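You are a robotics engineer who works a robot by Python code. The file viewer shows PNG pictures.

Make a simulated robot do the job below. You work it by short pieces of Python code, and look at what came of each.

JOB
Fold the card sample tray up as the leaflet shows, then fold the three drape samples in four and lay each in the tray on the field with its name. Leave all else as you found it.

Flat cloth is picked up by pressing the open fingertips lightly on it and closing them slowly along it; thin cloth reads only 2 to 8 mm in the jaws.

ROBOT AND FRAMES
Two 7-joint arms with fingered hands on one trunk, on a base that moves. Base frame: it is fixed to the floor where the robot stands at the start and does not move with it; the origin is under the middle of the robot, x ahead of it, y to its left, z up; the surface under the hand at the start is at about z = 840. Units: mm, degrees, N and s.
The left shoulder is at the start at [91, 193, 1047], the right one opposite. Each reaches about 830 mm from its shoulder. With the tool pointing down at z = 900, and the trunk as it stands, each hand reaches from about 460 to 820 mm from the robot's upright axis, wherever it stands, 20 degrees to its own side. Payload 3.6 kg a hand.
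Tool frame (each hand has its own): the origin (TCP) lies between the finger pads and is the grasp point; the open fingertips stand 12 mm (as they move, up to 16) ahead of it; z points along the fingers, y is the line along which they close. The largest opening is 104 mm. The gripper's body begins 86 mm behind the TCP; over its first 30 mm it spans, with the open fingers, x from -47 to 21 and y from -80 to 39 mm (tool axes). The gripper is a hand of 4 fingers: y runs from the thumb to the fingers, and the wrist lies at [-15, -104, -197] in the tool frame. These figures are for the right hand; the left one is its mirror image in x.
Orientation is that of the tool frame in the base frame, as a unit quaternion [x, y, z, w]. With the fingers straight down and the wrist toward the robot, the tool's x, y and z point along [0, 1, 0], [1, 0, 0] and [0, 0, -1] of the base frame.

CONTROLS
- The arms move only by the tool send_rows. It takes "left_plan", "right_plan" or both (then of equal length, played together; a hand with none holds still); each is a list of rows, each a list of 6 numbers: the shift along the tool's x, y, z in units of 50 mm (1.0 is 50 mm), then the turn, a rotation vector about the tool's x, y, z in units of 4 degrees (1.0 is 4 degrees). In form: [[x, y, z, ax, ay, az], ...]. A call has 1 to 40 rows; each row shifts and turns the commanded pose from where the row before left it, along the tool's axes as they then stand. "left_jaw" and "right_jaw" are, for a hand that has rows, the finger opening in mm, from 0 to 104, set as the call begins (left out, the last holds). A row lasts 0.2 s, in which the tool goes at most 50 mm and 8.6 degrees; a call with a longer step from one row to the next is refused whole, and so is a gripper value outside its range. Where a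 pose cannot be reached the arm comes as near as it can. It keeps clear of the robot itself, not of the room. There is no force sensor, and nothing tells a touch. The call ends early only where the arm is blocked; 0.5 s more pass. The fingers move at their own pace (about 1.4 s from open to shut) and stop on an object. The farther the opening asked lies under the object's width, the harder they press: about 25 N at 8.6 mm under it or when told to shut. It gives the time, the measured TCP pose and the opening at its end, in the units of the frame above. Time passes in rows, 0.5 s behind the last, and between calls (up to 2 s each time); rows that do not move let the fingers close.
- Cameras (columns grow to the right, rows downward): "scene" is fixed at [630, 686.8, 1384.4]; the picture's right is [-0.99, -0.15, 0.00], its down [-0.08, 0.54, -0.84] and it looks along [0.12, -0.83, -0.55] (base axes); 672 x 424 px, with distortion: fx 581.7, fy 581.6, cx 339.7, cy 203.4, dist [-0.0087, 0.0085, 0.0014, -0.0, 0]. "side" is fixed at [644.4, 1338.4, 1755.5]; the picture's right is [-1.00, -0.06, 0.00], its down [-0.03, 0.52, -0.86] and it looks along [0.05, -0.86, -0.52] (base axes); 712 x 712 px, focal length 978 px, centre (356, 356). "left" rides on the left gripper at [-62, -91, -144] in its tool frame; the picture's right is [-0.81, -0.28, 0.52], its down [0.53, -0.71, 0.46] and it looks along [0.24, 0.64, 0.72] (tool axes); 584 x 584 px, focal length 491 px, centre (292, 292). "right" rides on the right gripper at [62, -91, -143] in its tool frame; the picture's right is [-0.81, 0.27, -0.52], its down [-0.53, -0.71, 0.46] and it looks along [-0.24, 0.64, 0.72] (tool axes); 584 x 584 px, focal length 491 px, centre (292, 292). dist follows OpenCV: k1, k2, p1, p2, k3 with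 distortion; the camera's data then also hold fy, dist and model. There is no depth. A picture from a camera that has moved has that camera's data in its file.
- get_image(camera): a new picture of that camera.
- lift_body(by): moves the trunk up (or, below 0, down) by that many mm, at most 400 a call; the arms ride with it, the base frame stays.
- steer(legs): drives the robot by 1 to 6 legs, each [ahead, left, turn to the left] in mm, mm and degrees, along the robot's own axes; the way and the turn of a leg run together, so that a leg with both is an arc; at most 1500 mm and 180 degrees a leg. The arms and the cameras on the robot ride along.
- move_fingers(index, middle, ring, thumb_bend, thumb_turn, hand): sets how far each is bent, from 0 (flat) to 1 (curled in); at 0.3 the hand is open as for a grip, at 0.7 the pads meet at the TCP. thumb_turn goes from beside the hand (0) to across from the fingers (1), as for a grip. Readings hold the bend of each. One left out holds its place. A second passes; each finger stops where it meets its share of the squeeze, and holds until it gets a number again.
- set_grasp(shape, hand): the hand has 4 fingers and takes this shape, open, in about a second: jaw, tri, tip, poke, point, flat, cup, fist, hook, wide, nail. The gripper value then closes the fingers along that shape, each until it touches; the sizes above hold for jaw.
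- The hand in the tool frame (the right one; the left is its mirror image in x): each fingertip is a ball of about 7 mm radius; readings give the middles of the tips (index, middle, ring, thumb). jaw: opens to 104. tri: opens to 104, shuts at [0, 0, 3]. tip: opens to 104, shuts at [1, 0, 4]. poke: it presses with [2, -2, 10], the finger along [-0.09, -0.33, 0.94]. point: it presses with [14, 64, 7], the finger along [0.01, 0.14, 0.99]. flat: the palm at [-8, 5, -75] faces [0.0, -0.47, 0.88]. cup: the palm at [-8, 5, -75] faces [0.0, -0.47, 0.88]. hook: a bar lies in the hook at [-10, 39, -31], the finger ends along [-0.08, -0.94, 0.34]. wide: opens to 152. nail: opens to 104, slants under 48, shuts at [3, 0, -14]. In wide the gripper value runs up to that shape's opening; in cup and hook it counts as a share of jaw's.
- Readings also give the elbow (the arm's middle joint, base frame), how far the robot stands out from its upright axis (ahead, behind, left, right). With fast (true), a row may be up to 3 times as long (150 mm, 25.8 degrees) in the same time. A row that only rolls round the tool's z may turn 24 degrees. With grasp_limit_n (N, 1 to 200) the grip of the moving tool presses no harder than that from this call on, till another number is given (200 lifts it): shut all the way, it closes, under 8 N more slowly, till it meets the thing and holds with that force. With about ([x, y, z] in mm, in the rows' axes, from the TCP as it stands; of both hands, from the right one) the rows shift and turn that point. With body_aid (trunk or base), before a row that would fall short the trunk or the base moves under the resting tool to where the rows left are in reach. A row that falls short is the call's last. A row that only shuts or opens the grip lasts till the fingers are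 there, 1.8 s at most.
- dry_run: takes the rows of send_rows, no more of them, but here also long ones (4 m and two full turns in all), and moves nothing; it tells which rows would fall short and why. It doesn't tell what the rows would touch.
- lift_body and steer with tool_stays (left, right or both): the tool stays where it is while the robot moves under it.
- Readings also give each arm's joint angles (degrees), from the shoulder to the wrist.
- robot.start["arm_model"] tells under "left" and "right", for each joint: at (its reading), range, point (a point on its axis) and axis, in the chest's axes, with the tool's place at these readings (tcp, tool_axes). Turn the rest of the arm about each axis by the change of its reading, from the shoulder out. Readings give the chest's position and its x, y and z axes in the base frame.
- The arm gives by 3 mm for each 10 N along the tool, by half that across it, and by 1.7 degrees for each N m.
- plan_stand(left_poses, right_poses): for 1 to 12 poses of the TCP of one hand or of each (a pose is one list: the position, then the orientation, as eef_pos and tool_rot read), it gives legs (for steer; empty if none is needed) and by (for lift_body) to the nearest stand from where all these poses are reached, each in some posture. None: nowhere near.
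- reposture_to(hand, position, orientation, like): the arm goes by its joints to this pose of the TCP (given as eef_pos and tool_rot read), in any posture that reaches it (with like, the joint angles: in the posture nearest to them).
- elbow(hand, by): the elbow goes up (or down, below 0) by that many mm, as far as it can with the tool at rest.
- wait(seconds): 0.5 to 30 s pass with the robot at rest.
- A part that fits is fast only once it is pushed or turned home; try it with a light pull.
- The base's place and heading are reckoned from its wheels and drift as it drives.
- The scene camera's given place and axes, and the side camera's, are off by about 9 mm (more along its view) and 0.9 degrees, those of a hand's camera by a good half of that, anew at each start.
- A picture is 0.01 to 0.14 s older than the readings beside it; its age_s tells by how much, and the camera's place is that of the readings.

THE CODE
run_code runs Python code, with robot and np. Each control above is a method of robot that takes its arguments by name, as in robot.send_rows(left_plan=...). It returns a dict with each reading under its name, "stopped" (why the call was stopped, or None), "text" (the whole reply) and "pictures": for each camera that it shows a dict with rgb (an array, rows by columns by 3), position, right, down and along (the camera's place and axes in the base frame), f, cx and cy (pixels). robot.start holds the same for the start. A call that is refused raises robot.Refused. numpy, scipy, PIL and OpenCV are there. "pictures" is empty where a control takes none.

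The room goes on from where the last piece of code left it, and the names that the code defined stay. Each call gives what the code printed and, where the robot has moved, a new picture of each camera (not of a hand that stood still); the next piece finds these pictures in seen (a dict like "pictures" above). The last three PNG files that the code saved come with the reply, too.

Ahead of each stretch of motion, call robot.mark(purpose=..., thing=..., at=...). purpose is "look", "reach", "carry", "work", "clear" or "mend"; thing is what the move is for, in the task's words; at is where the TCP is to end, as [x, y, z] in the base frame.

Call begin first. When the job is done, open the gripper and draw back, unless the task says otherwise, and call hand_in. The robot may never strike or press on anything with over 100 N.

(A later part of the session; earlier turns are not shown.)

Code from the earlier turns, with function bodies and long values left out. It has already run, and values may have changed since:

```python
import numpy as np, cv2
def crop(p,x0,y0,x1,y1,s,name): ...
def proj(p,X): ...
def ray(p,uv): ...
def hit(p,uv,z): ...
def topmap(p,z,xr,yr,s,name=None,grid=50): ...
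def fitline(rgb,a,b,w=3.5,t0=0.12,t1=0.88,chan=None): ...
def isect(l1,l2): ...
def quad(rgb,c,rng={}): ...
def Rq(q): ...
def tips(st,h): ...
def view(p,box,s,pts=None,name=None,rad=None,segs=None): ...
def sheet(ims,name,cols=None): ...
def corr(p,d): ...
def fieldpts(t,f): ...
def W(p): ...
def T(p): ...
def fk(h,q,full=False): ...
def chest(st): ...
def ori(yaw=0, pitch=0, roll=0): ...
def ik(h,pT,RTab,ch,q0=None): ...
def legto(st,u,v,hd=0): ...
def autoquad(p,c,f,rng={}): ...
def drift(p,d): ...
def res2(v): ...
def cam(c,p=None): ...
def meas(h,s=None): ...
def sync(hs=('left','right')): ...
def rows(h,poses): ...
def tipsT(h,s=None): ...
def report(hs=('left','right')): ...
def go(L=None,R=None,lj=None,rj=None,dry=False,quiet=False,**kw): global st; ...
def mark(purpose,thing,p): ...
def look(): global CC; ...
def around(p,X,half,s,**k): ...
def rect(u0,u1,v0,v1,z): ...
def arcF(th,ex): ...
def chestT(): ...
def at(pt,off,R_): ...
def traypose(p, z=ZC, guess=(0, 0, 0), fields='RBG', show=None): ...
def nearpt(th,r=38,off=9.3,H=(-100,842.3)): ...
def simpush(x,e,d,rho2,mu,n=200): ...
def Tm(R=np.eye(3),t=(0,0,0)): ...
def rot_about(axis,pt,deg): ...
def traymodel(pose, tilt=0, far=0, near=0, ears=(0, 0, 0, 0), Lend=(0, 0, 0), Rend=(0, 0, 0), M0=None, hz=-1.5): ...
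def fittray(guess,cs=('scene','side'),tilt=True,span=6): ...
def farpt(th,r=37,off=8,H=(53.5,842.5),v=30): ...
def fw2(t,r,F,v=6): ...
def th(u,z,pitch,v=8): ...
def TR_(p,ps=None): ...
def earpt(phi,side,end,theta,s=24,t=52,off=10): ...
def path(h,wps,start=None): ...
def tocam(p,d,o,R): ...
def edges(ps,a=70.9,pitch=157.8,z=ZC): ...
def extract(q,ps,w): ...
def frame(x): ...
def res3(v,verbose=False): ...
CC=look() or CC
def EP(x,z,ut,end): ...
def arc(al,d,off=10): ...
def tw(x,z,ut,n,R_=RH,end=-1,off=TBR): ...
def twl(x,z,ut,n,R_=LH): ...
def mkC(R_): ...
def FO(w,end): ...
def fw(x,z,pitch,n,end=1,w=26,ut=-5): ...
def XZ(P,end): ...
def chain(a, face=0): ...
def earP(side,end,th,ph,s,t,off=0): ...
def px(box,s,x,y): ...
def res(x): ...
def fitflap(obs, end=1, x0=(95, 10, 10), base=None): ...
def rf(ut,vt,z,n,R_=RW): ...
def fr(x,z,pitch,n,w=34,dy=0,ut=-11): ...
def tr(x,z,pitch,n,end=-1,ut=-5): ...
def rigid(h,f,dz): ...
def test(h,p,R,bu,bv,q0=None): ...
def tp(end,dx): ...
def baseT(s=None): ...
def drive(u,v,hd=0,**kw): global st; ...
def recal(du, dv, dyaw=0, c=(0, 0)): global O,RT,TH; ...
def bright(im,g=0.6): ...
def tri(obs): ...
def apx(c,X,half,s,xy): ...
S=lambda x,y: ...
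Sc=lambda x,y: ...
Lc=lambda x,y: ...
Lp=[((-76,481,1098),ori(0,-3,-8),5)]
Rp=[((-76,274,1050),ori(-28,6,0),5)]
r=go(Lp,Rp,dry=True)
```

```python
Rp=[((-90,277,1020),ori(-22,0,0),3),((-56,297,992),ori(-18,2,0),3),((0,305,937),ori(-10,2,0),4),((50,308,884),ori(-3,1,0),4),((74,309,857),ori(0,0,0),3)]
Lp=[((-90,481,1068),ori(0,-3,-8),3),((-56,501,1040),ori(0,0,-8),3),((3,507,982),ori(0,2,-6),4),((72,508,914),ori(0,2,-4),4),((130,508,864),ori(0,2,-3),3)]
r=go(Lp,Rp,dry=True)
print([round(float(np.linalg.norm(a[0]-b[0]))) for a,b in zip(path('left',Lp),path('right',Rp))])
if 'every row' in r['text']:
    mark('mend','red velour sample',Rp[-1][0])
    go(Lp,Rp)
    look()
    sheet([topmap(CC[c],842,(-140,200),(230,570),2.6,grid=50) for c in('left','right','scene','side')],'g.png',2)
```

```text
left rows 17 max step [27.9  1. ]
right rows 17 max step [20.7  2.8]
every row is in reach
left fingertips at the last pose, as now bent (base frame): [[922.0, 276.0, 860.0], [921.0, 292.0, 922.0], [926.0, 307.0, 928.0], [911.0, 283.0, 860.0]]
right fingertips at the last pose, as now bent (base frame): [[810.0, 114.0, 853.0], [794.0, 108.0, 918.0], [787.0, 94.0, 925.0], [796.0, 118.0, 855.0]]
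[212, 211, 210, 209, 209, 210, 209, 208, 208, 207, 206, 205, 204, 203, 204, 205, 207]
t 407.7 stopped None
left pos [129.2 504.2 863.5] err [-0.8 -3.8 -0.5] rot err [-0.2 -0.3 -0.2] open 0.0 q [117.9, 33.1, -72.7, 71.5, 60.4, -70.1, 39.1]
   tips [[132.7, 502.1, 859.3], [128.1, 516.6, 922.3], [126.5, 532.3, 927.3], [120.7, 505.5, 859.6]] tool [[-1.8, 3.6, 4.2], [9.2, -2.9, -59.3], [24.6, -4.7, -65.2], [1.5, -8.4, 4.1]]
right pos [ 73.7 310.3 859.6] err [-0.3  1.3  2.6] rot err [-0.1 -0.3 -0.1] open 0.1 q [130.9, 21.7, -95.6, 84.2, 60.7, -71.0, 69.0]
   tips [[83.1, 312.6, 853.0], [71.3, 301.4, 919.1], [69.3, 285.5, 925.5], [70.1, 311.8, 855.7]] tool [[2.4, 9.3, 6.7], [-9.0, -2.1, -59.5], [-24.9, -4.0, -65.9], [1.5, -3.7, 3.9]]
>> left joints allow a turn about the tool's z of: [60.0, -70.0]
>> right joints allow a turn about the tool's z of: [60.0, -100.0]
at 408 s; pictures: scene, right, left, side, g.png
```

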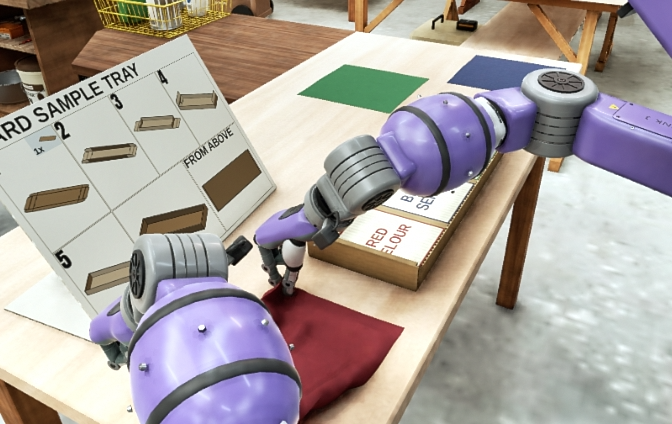

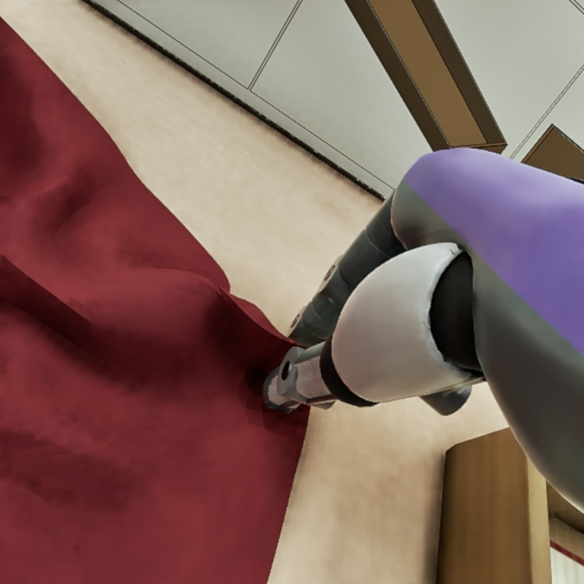

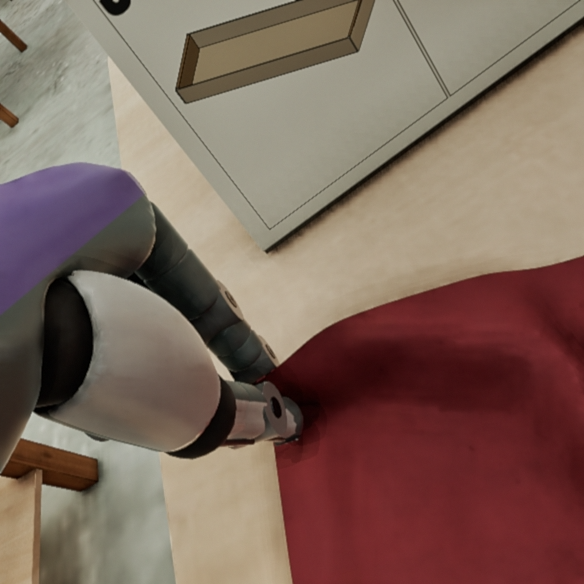

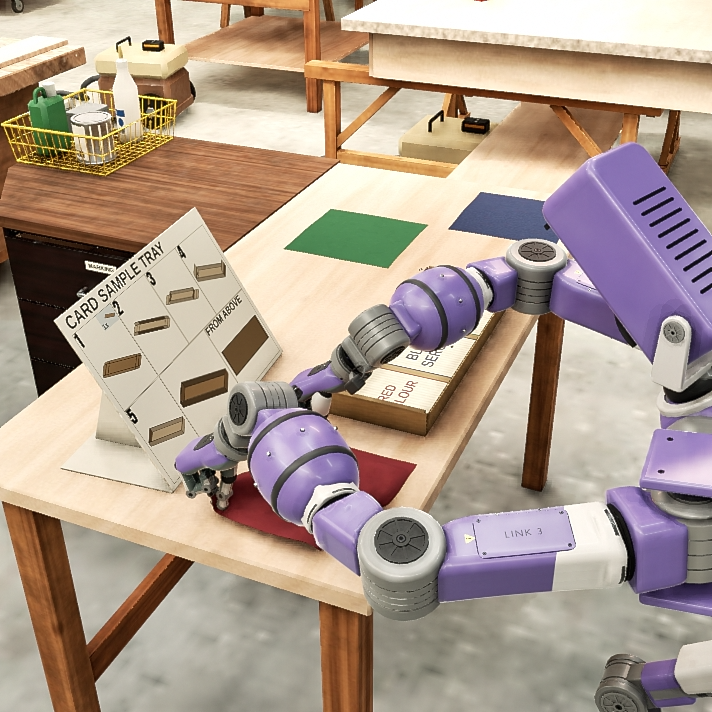

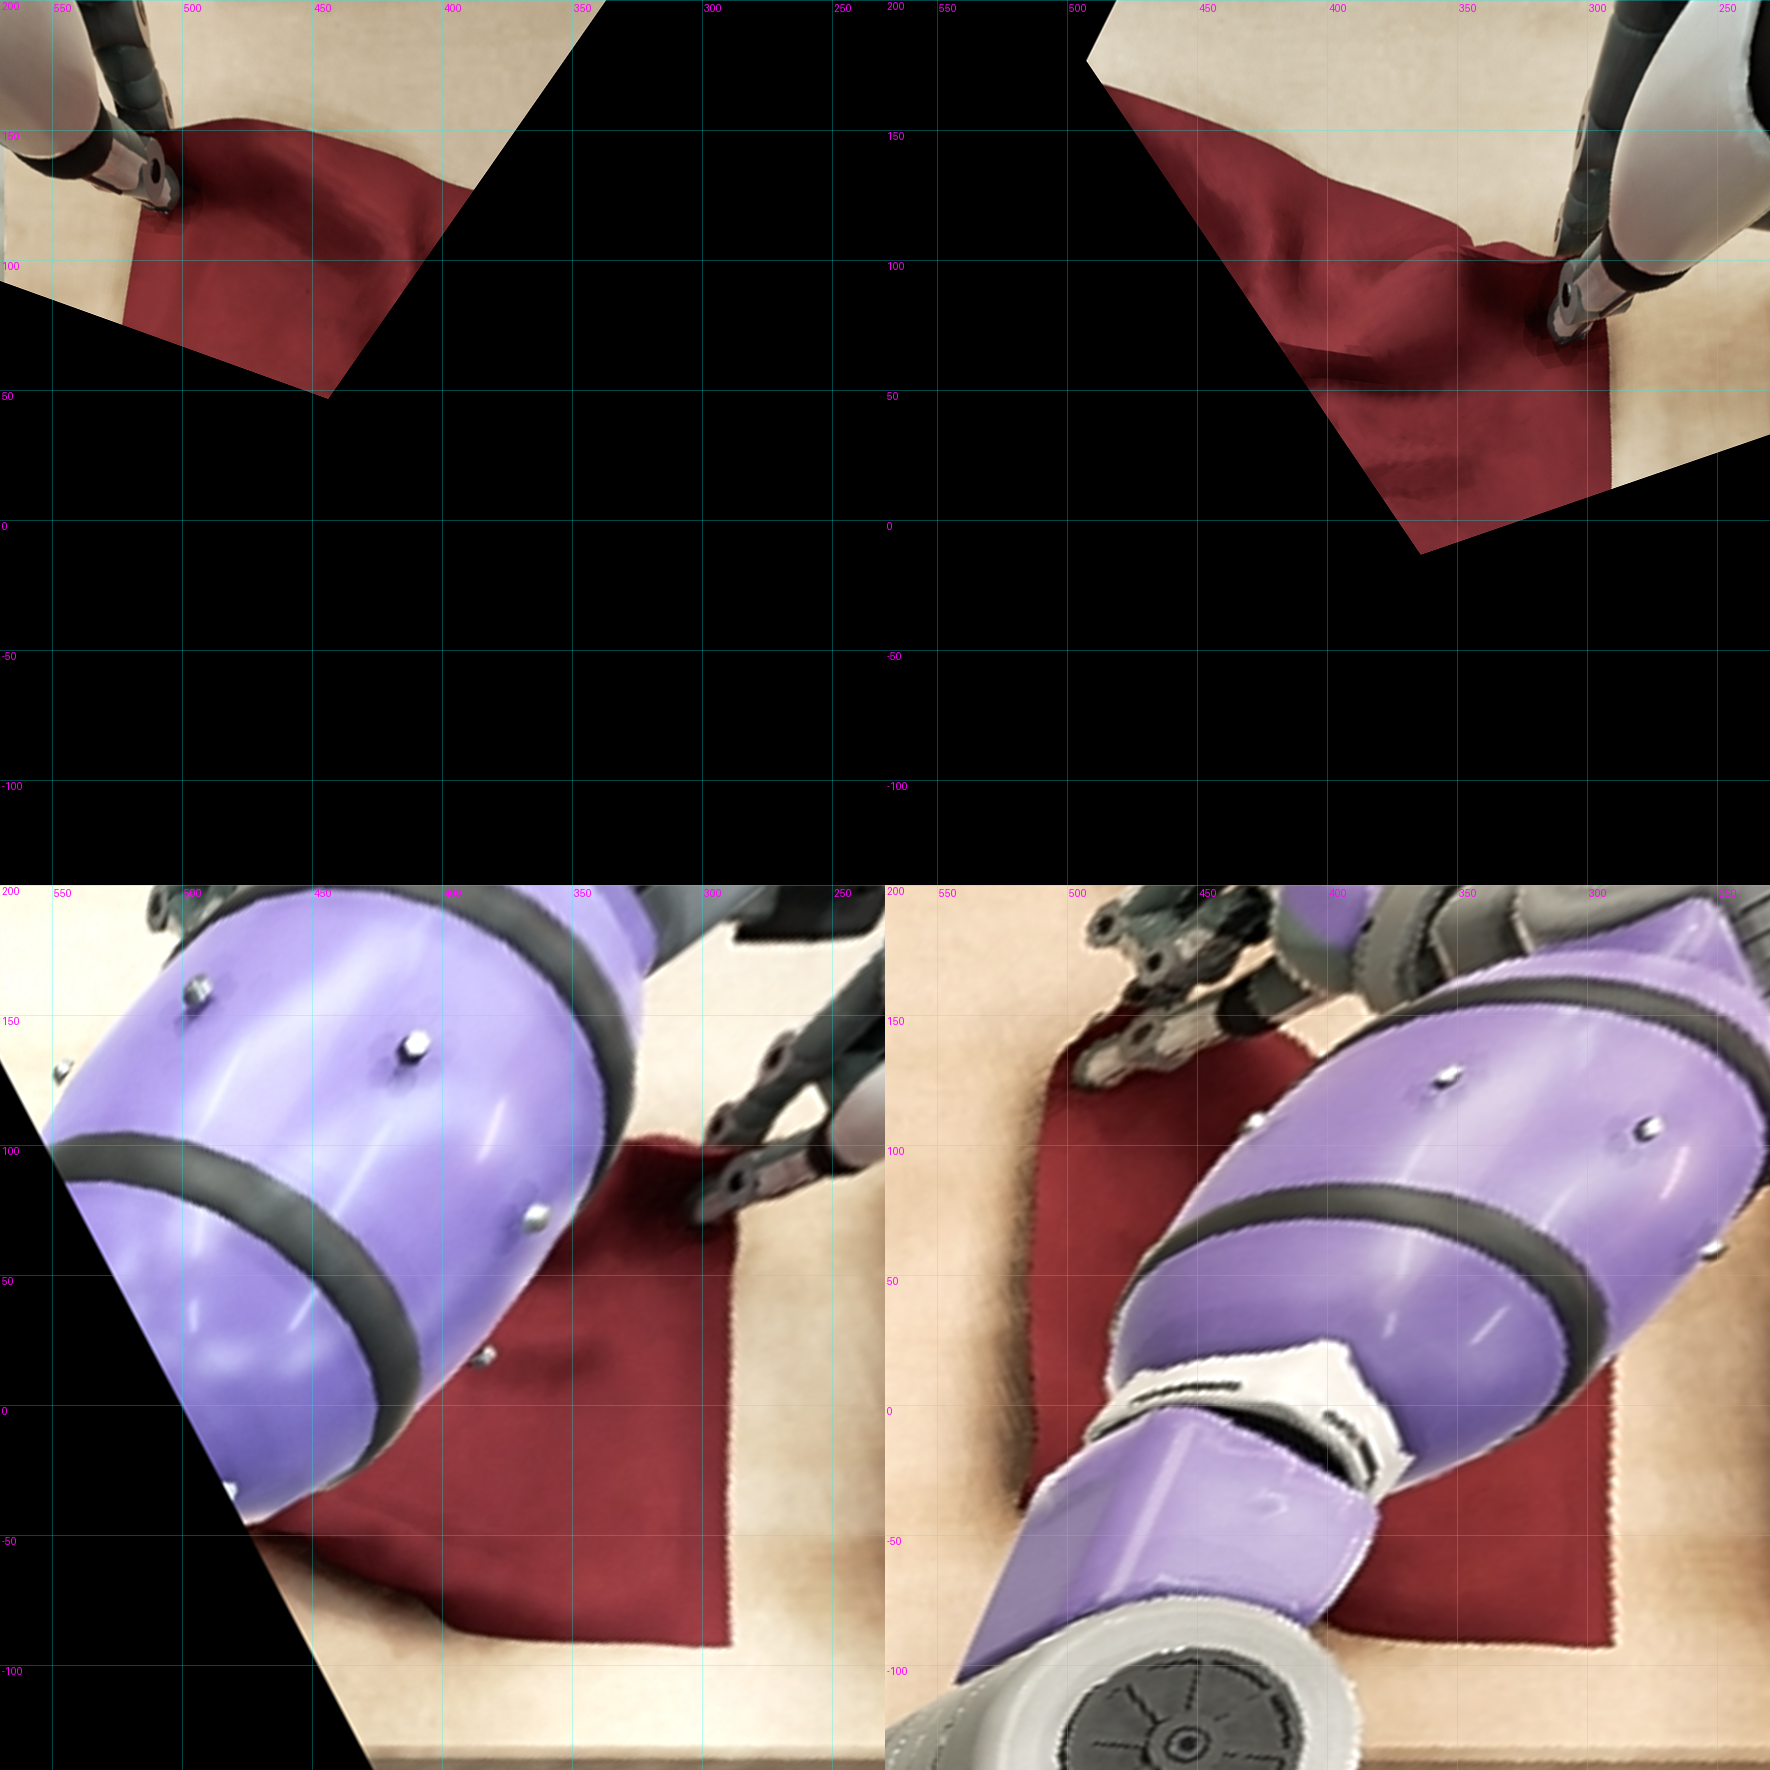

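```python
go([((133,508,858),ori(0,2,-3),2)],[((75,308,851),ori(0,0,0),2)],quiet=True)
Lp=[((138,508,858),None,4),((138,508,866),None,2),((120,505,900),ori(-3,0,-8),3),((20,480,925),ori(-6,-6,-10),6)]
Rp=[((102,307,850.5),None,4),((108,307,851),None,2),((106,307,880),None,3),((20,318,925),ori(6,-6,10),6)]
r=go(Lp,Rp,dry=True)
print('wrists',(ori(0,0,-10)@[15,-104,-197]).round(),(ori(0,0,10)@[-15,-104,-197]).round())
if 'every row' in r['text']:
    go(Lp,Rp,lj=60,rj=60)
    look()
    sheet([topmap(CC[c],842,(-140,200),(230,570),2.6,grid=50) for c in('left','right','scene','side')],'g.png',2)
```

```text
left rows 15 max step [21.1  2. ]
right rows 15 max step [20.8  2.2]
every row is in reach
left fingertips at the last pose, as now bent (base frame): [[808.0, 286.0, 921.0], [805.0, 312.0, 980.0], [811.0, 328.0, 984.0], [799.0, 294.0, 919.0]]
right fingertips at the last pose, as now bent (base frame): [[762.0, 143.0, 922.0], [739.0, 126.0, 983.0], [732.0, 110.0, 987.0], [748.0, 144.0, 922.0]]
wrists [-104.   49.  191.] [-104.  -49.  191.]
t 412.3 stopped None
left pos [ 20.1 477.  923.5] err [ 0.1 -3.  -1.5] rot err [-0.2 -0.4 -0.1] open 60.7 q [115.7, 51.2, -67.3, 109.3, 61.2, -71.3, 54.4]
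   tips [[57.1, 472.8, 923.4], [13.5, 495.2, 967.6], [10.5, 512.2, 973.1], [-17.3, 480.8, 916.2]] tool [[0.4, 37.0, 4.3], [9.2, -3.5, -47.1], [24.5, -7.6, -55.9], [0.3, -38.2, 3.1]]
right pos [ 20.1 322.1 925.8] err [0.1 4.1 0.8] rot err [ 0.3 -0.5 -0.2] open 59.7 q [132.8, 33.5, -89.2, 104.8, 59.5, -68.1, 75.0]
   tips [[57.9, 326.9, 926.2], [12.7, 303.9, 969.6], [11.0, 286.4, 975.0], [-16.9, 318.2, 918.2]] tool [[0.2, 37.9, 4.0], [-9.2, -4.2, -46.9], [-25.2, -7.0, -55.7], [-0.8, -37.8, 3.2]]
>> left joints allow a turn about the tool's z of: [140.0, -160.0]
>> right joints allow a turn about the tool's z of: [130.0, -140.0]
at 412 s; pictures: scene, right, left, side, g.png
```

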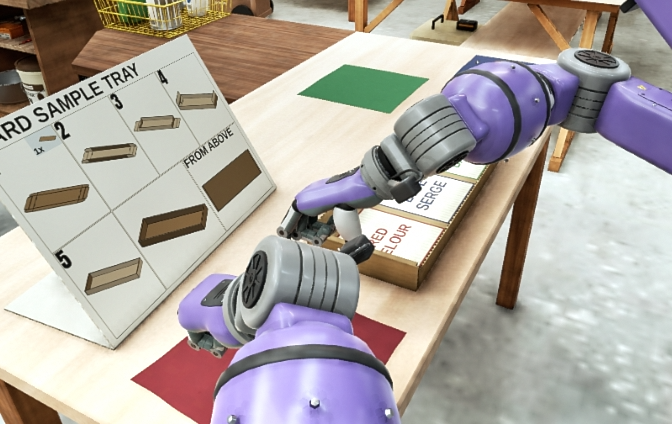

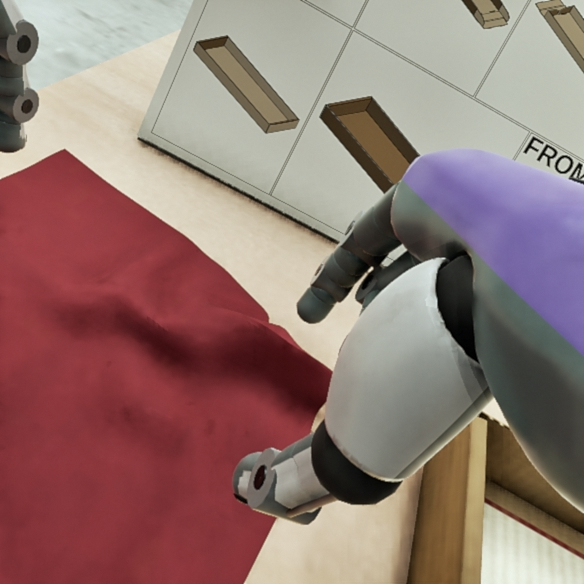

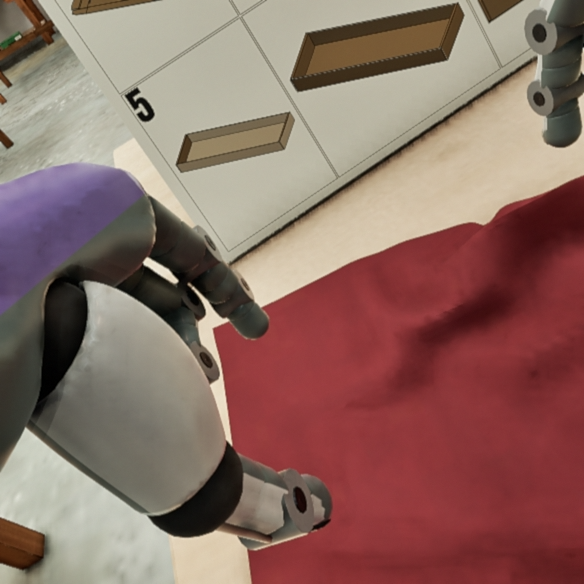

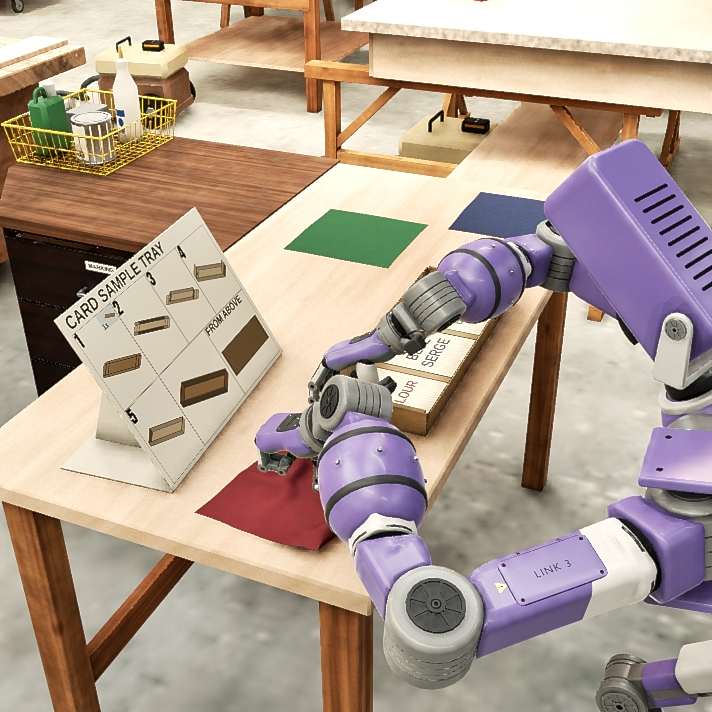

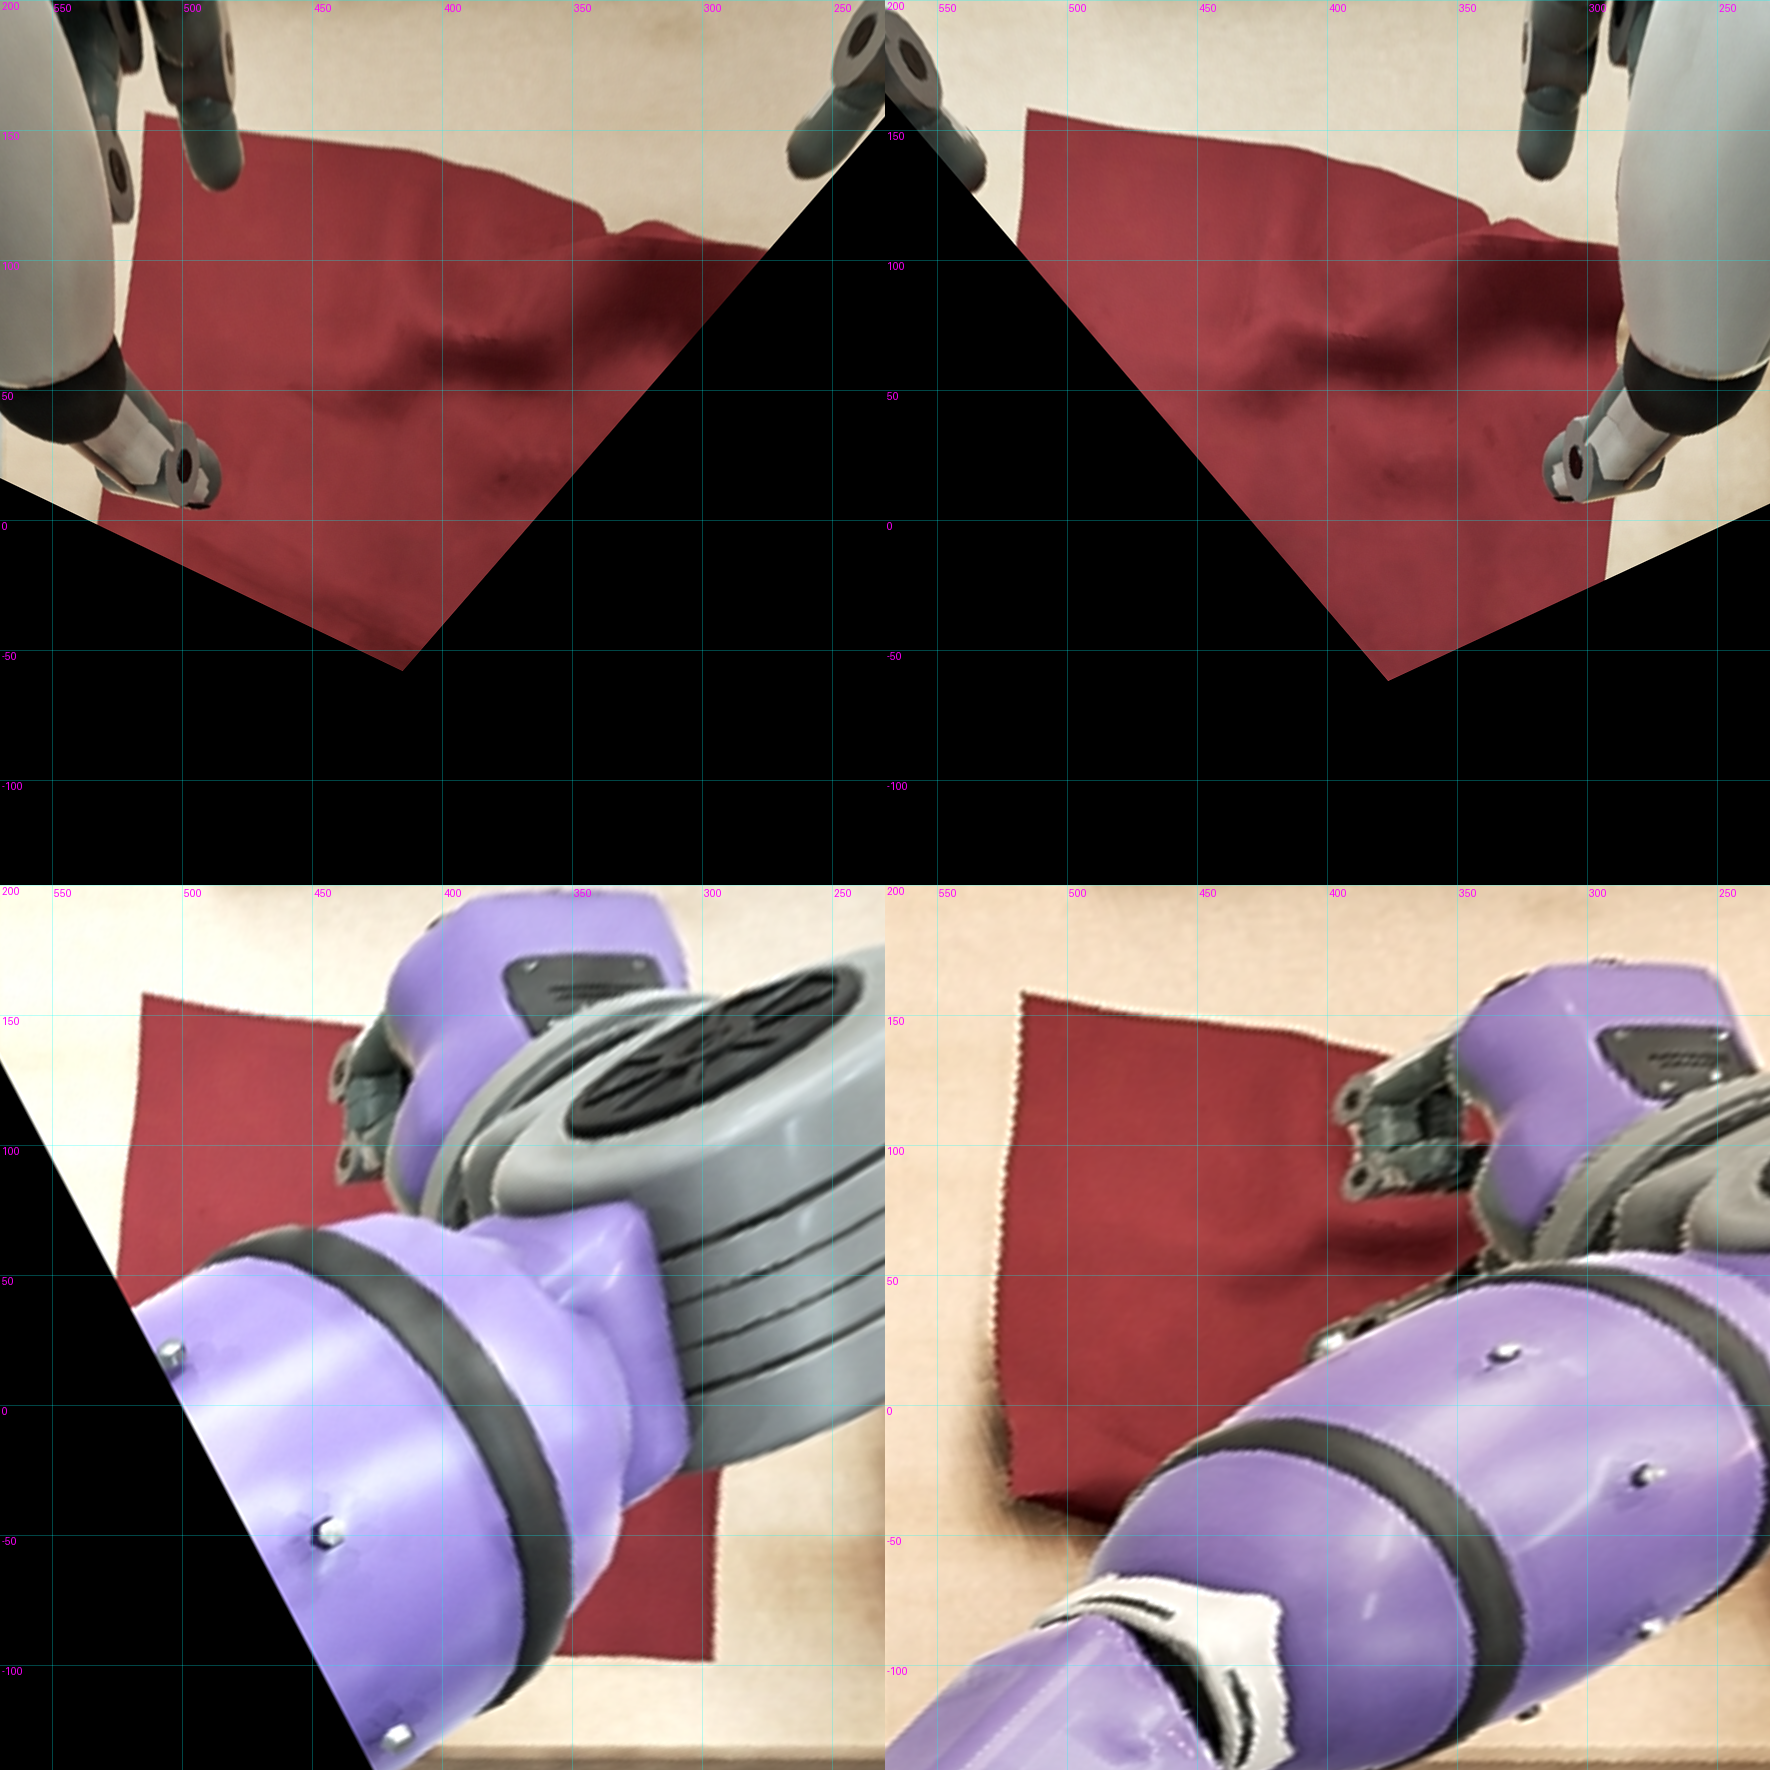

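```python
RL=ori(-3,-0.8,-10); RR=ori(-3,-0.6,10)
mark('mend','red velour sample',(29,321,851))
go([((30,474,872),RL,3),((30,473,851),RL,3)],[((29,319,872),RR,3),((29,319,850),RR,3)])
look(); C0=dict(CC)
go([(None,None,10)],[(None,None,10)],lj=0,rj=0,grasp_limit_n=7.9)
look()
sheet([topmap(c[k],842,(-140,200),(230,570),2.6,grid=50) for c in(C0,CC) for k in('left','right')],'g.png',2)
```

```text
t 414.0 stopped None
left pos [ 30.2 470.1 853. ] err [ 0.2 -2.9  2. ] rot err [-0.2 -0.6 -0.1] open 60.6 q [110.8, 47.4, -71.9, 104.0, 56.7, -68.7, 57.7]
   tips [[67.2, 467.8, 849.6], [26.5, 487.7, 897.6], [23.2, 504.5, 903.5], [-7.9, 471.9, 849.0]] tool [[0.4, 37.0, 4.3], [9.2, -3.5, -47.1], [24.5, -7.6, -55.9], [0.3, -38.2, 3.1]]
right pos [ 28.7 320.7 852.2] err [-0.3  1.7  2.2] rot err [ 0.3 -0.3  0.2] open 59.1 q [126.8, 29.7, -93.0, 99.9, 55.2, -69.4, 83.6]
   tips [[66.6, 319.8, 848.9], [22.9, 303.6, 896.6], [19.2, 286.4, 902.4], [-9.0, 322.4, 848.3]] tool [[0.2, 37.9, 4.0], [-9.2, -4.2, -46.9], [-25.2, -7.0, -55.7], [-0.8, -37.8, 3.2]]
>> left joints allow a turn about the tool's z of: [130.0, -140.0]
>> right joints allow a turn about the tool's z of: [110.0, -130.0]
t 416.5 stopped None
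left pos [ 30.7 468.5 852.5] err [ 0.7 -4.5  1.5] rot err [-0.3 -0.6  0. ] open 0.0 q [110.8, 47.4, -71.8, 104.0, 56.8, -68.7, 57.7]
   tips [[30.2, 465.5, 849.6], [27.0, 486.2, 897.1], [23.6, 503.0, 902.9], [14.5, 467.6, 848.2]] tool [[-2.5, -0.4, 3.4], [9.2, -3.5, -47.1], [24.5, -7.6, -55.9], [-1.0, -16.2, 4.1]]
right pos [ 28.  321.  852.6] err [-1.   2.   2.6] rot err [ 0.4 -0.3  0.2] open 10.0 q [126.8, 29.6, -92.9, 99.8, 55.3, -69.4, 83.6]
   tips [[37.3, 322.4, 849.0], [22.2, 303.7, 897.0], [18.5, 286.5, 902.7], [11.3, 322.7, 849.1]] tool [[1.1, 9.2, 4.0], [-9.2, -4.2, -46.9], [-25.2, -7.0, -55.7], [0.3, -16.8, 3.3]]
>> left joints allow a turn about the tool's z of: [130.0, -140.0]
>> right joints allow a turn about the tool's z of: [110.0, -130.0]
at 418 s; pictures: scene, right, left, side, g.png
```

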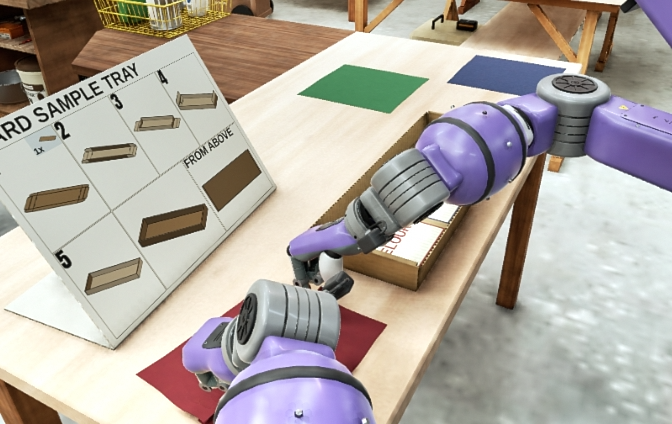

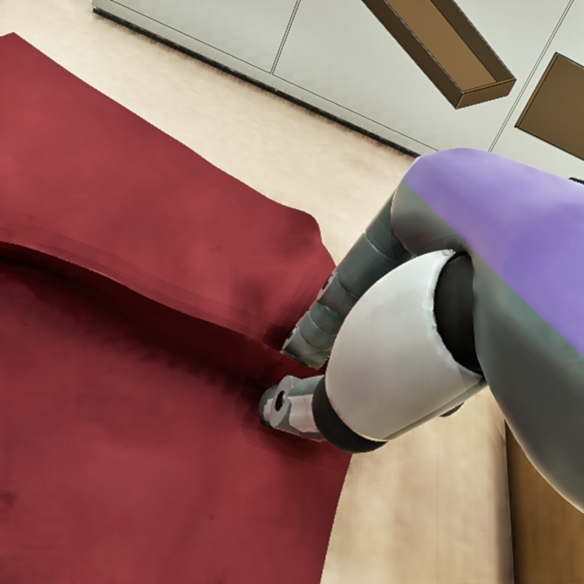

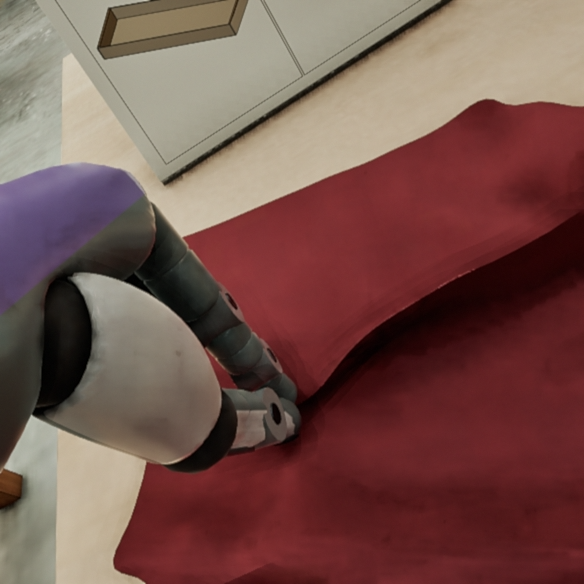

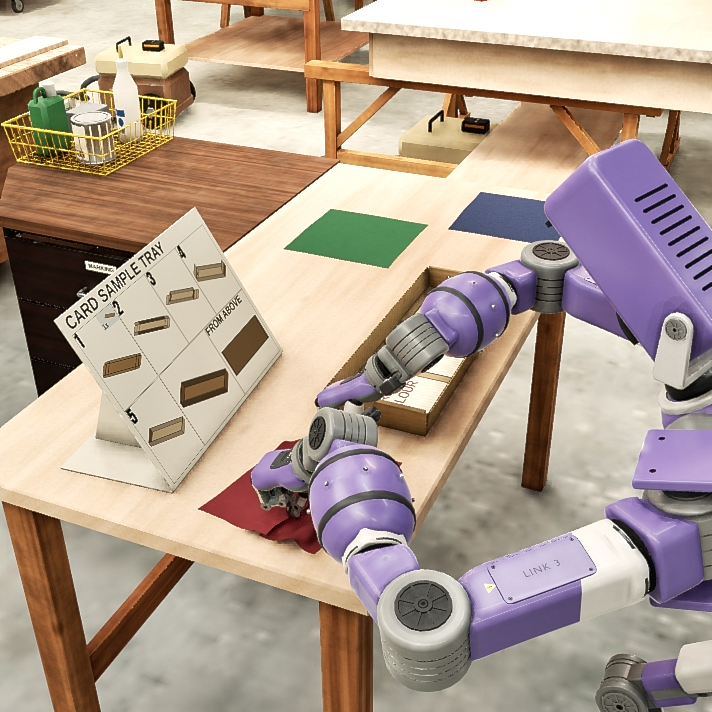

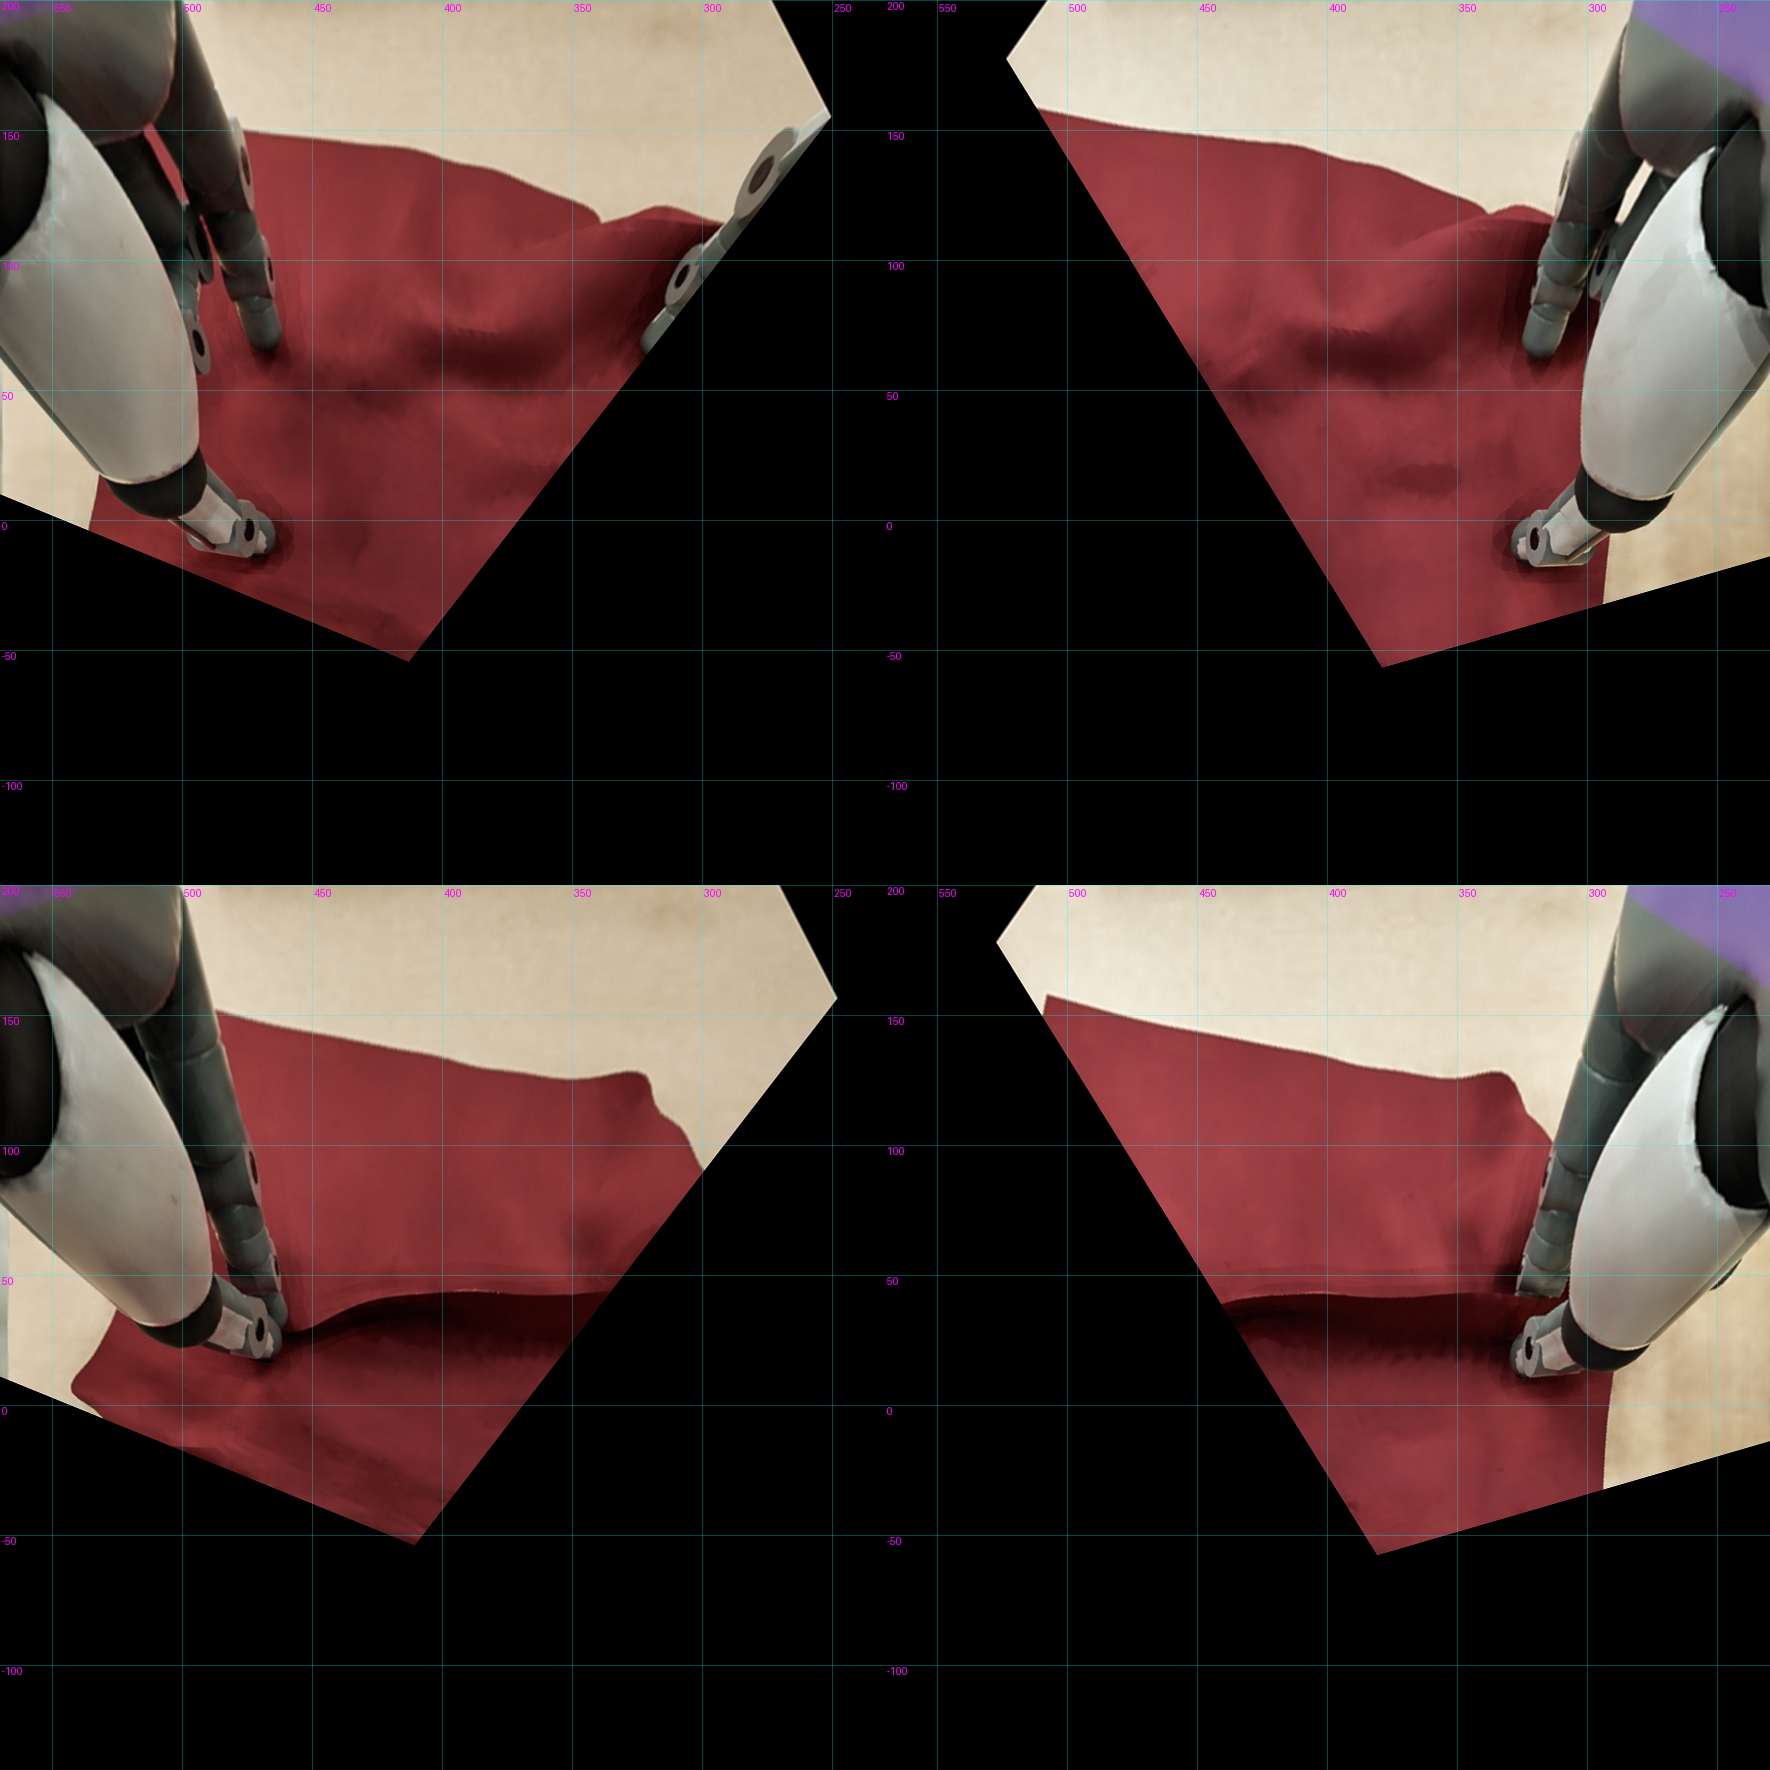

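```python
RL=ori(-3,1.2,-10)
go([((33,473,858),None,1),((41,473,860),RL,3),((41,473,850.5),RL,3)],None,lj=40)
look(); C0=dict(CC)
go([(None,None,2),((34,473,850.5),None,4),(None,None,3)],None,lj=0,grasp_limit_n=7.9)
look()
sheet([topmap(c[k],842,(-60,180),(260,560),2.9,grid=50) for c in(C0,CC) for k in('left','right')],'g.png',2); report(('right',))
```

```text
t 420.2 stopped None
left pos [ 41.4 469.8 851.7] err [ 0.4 -3.2  1.2] rot err [-0.2 -0.5  0. ] open 39.8 q [111.4, 45.1, -71.5, 99.3, 59.2, -69.5, 54.7]
   tips [[68.5, 467.8, 847.4], [39.3, 487.3, 896.5], [37.4, 504.5, 901.5], [13.3, 470.8, 850.0]] tool [[0.1, 27.3, 4.0], [9.2, -3.5, -47.1], [25.2, -6.4, -55.0], [-0.1, -28.1, 2.1]]
>> left joints allow a turn about the tool's z of: [110.0, -130.0]
t 422.6 stopped None
left pos [ 34.3 471.1 853.7] err [ 0.3 -1.9  3.2] rot err [-0.2 -0.7 -0.1] open 0.0 q [111.2, 45.9, -71.3, 101.1, 58.9, -69.9, 55.5]
   tips [[36.4, 468.2, 850.2], [31.8, 489.1, 904.3], [29.6, 506.5, 908.8], [24.3, 472.0, 850.7]] tool [[-2.1, 2.3, 3.9], [8.7, -3.9, -52.9], [24.9, -7.1, -60.4], [0.9, -10.0, 3.0]]
>> left joints allow a turn about the tool's z of: [120.0, -130.0]
t 422.6 stopped None
right pos [ 28.2 321.4 852.5] err [-0.8  2.4  2.5] rot err [ 0.4 -0.5  0.3] open 0.0 q [126.8, 29.5, -92.9, 99.9, 55.1, -69.4, 83.7]
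   tips [[31.8, 324.2, 848.6], [23.4, 302.2, 908.3], [19.7, 284.7, 912.7], [16.8, 323.0, 850.0]] tool [[2.2, 3.4, 4.4], [-8.9, -2.9, -58.5], [-25.5, -5.7, -66.0], [0.6, -11.5, 2.4]]
>> left joints allow a turn about the tool's z of: [120.0, -130.0]
at 423 s; pictures: scene, left, side, g.png
```

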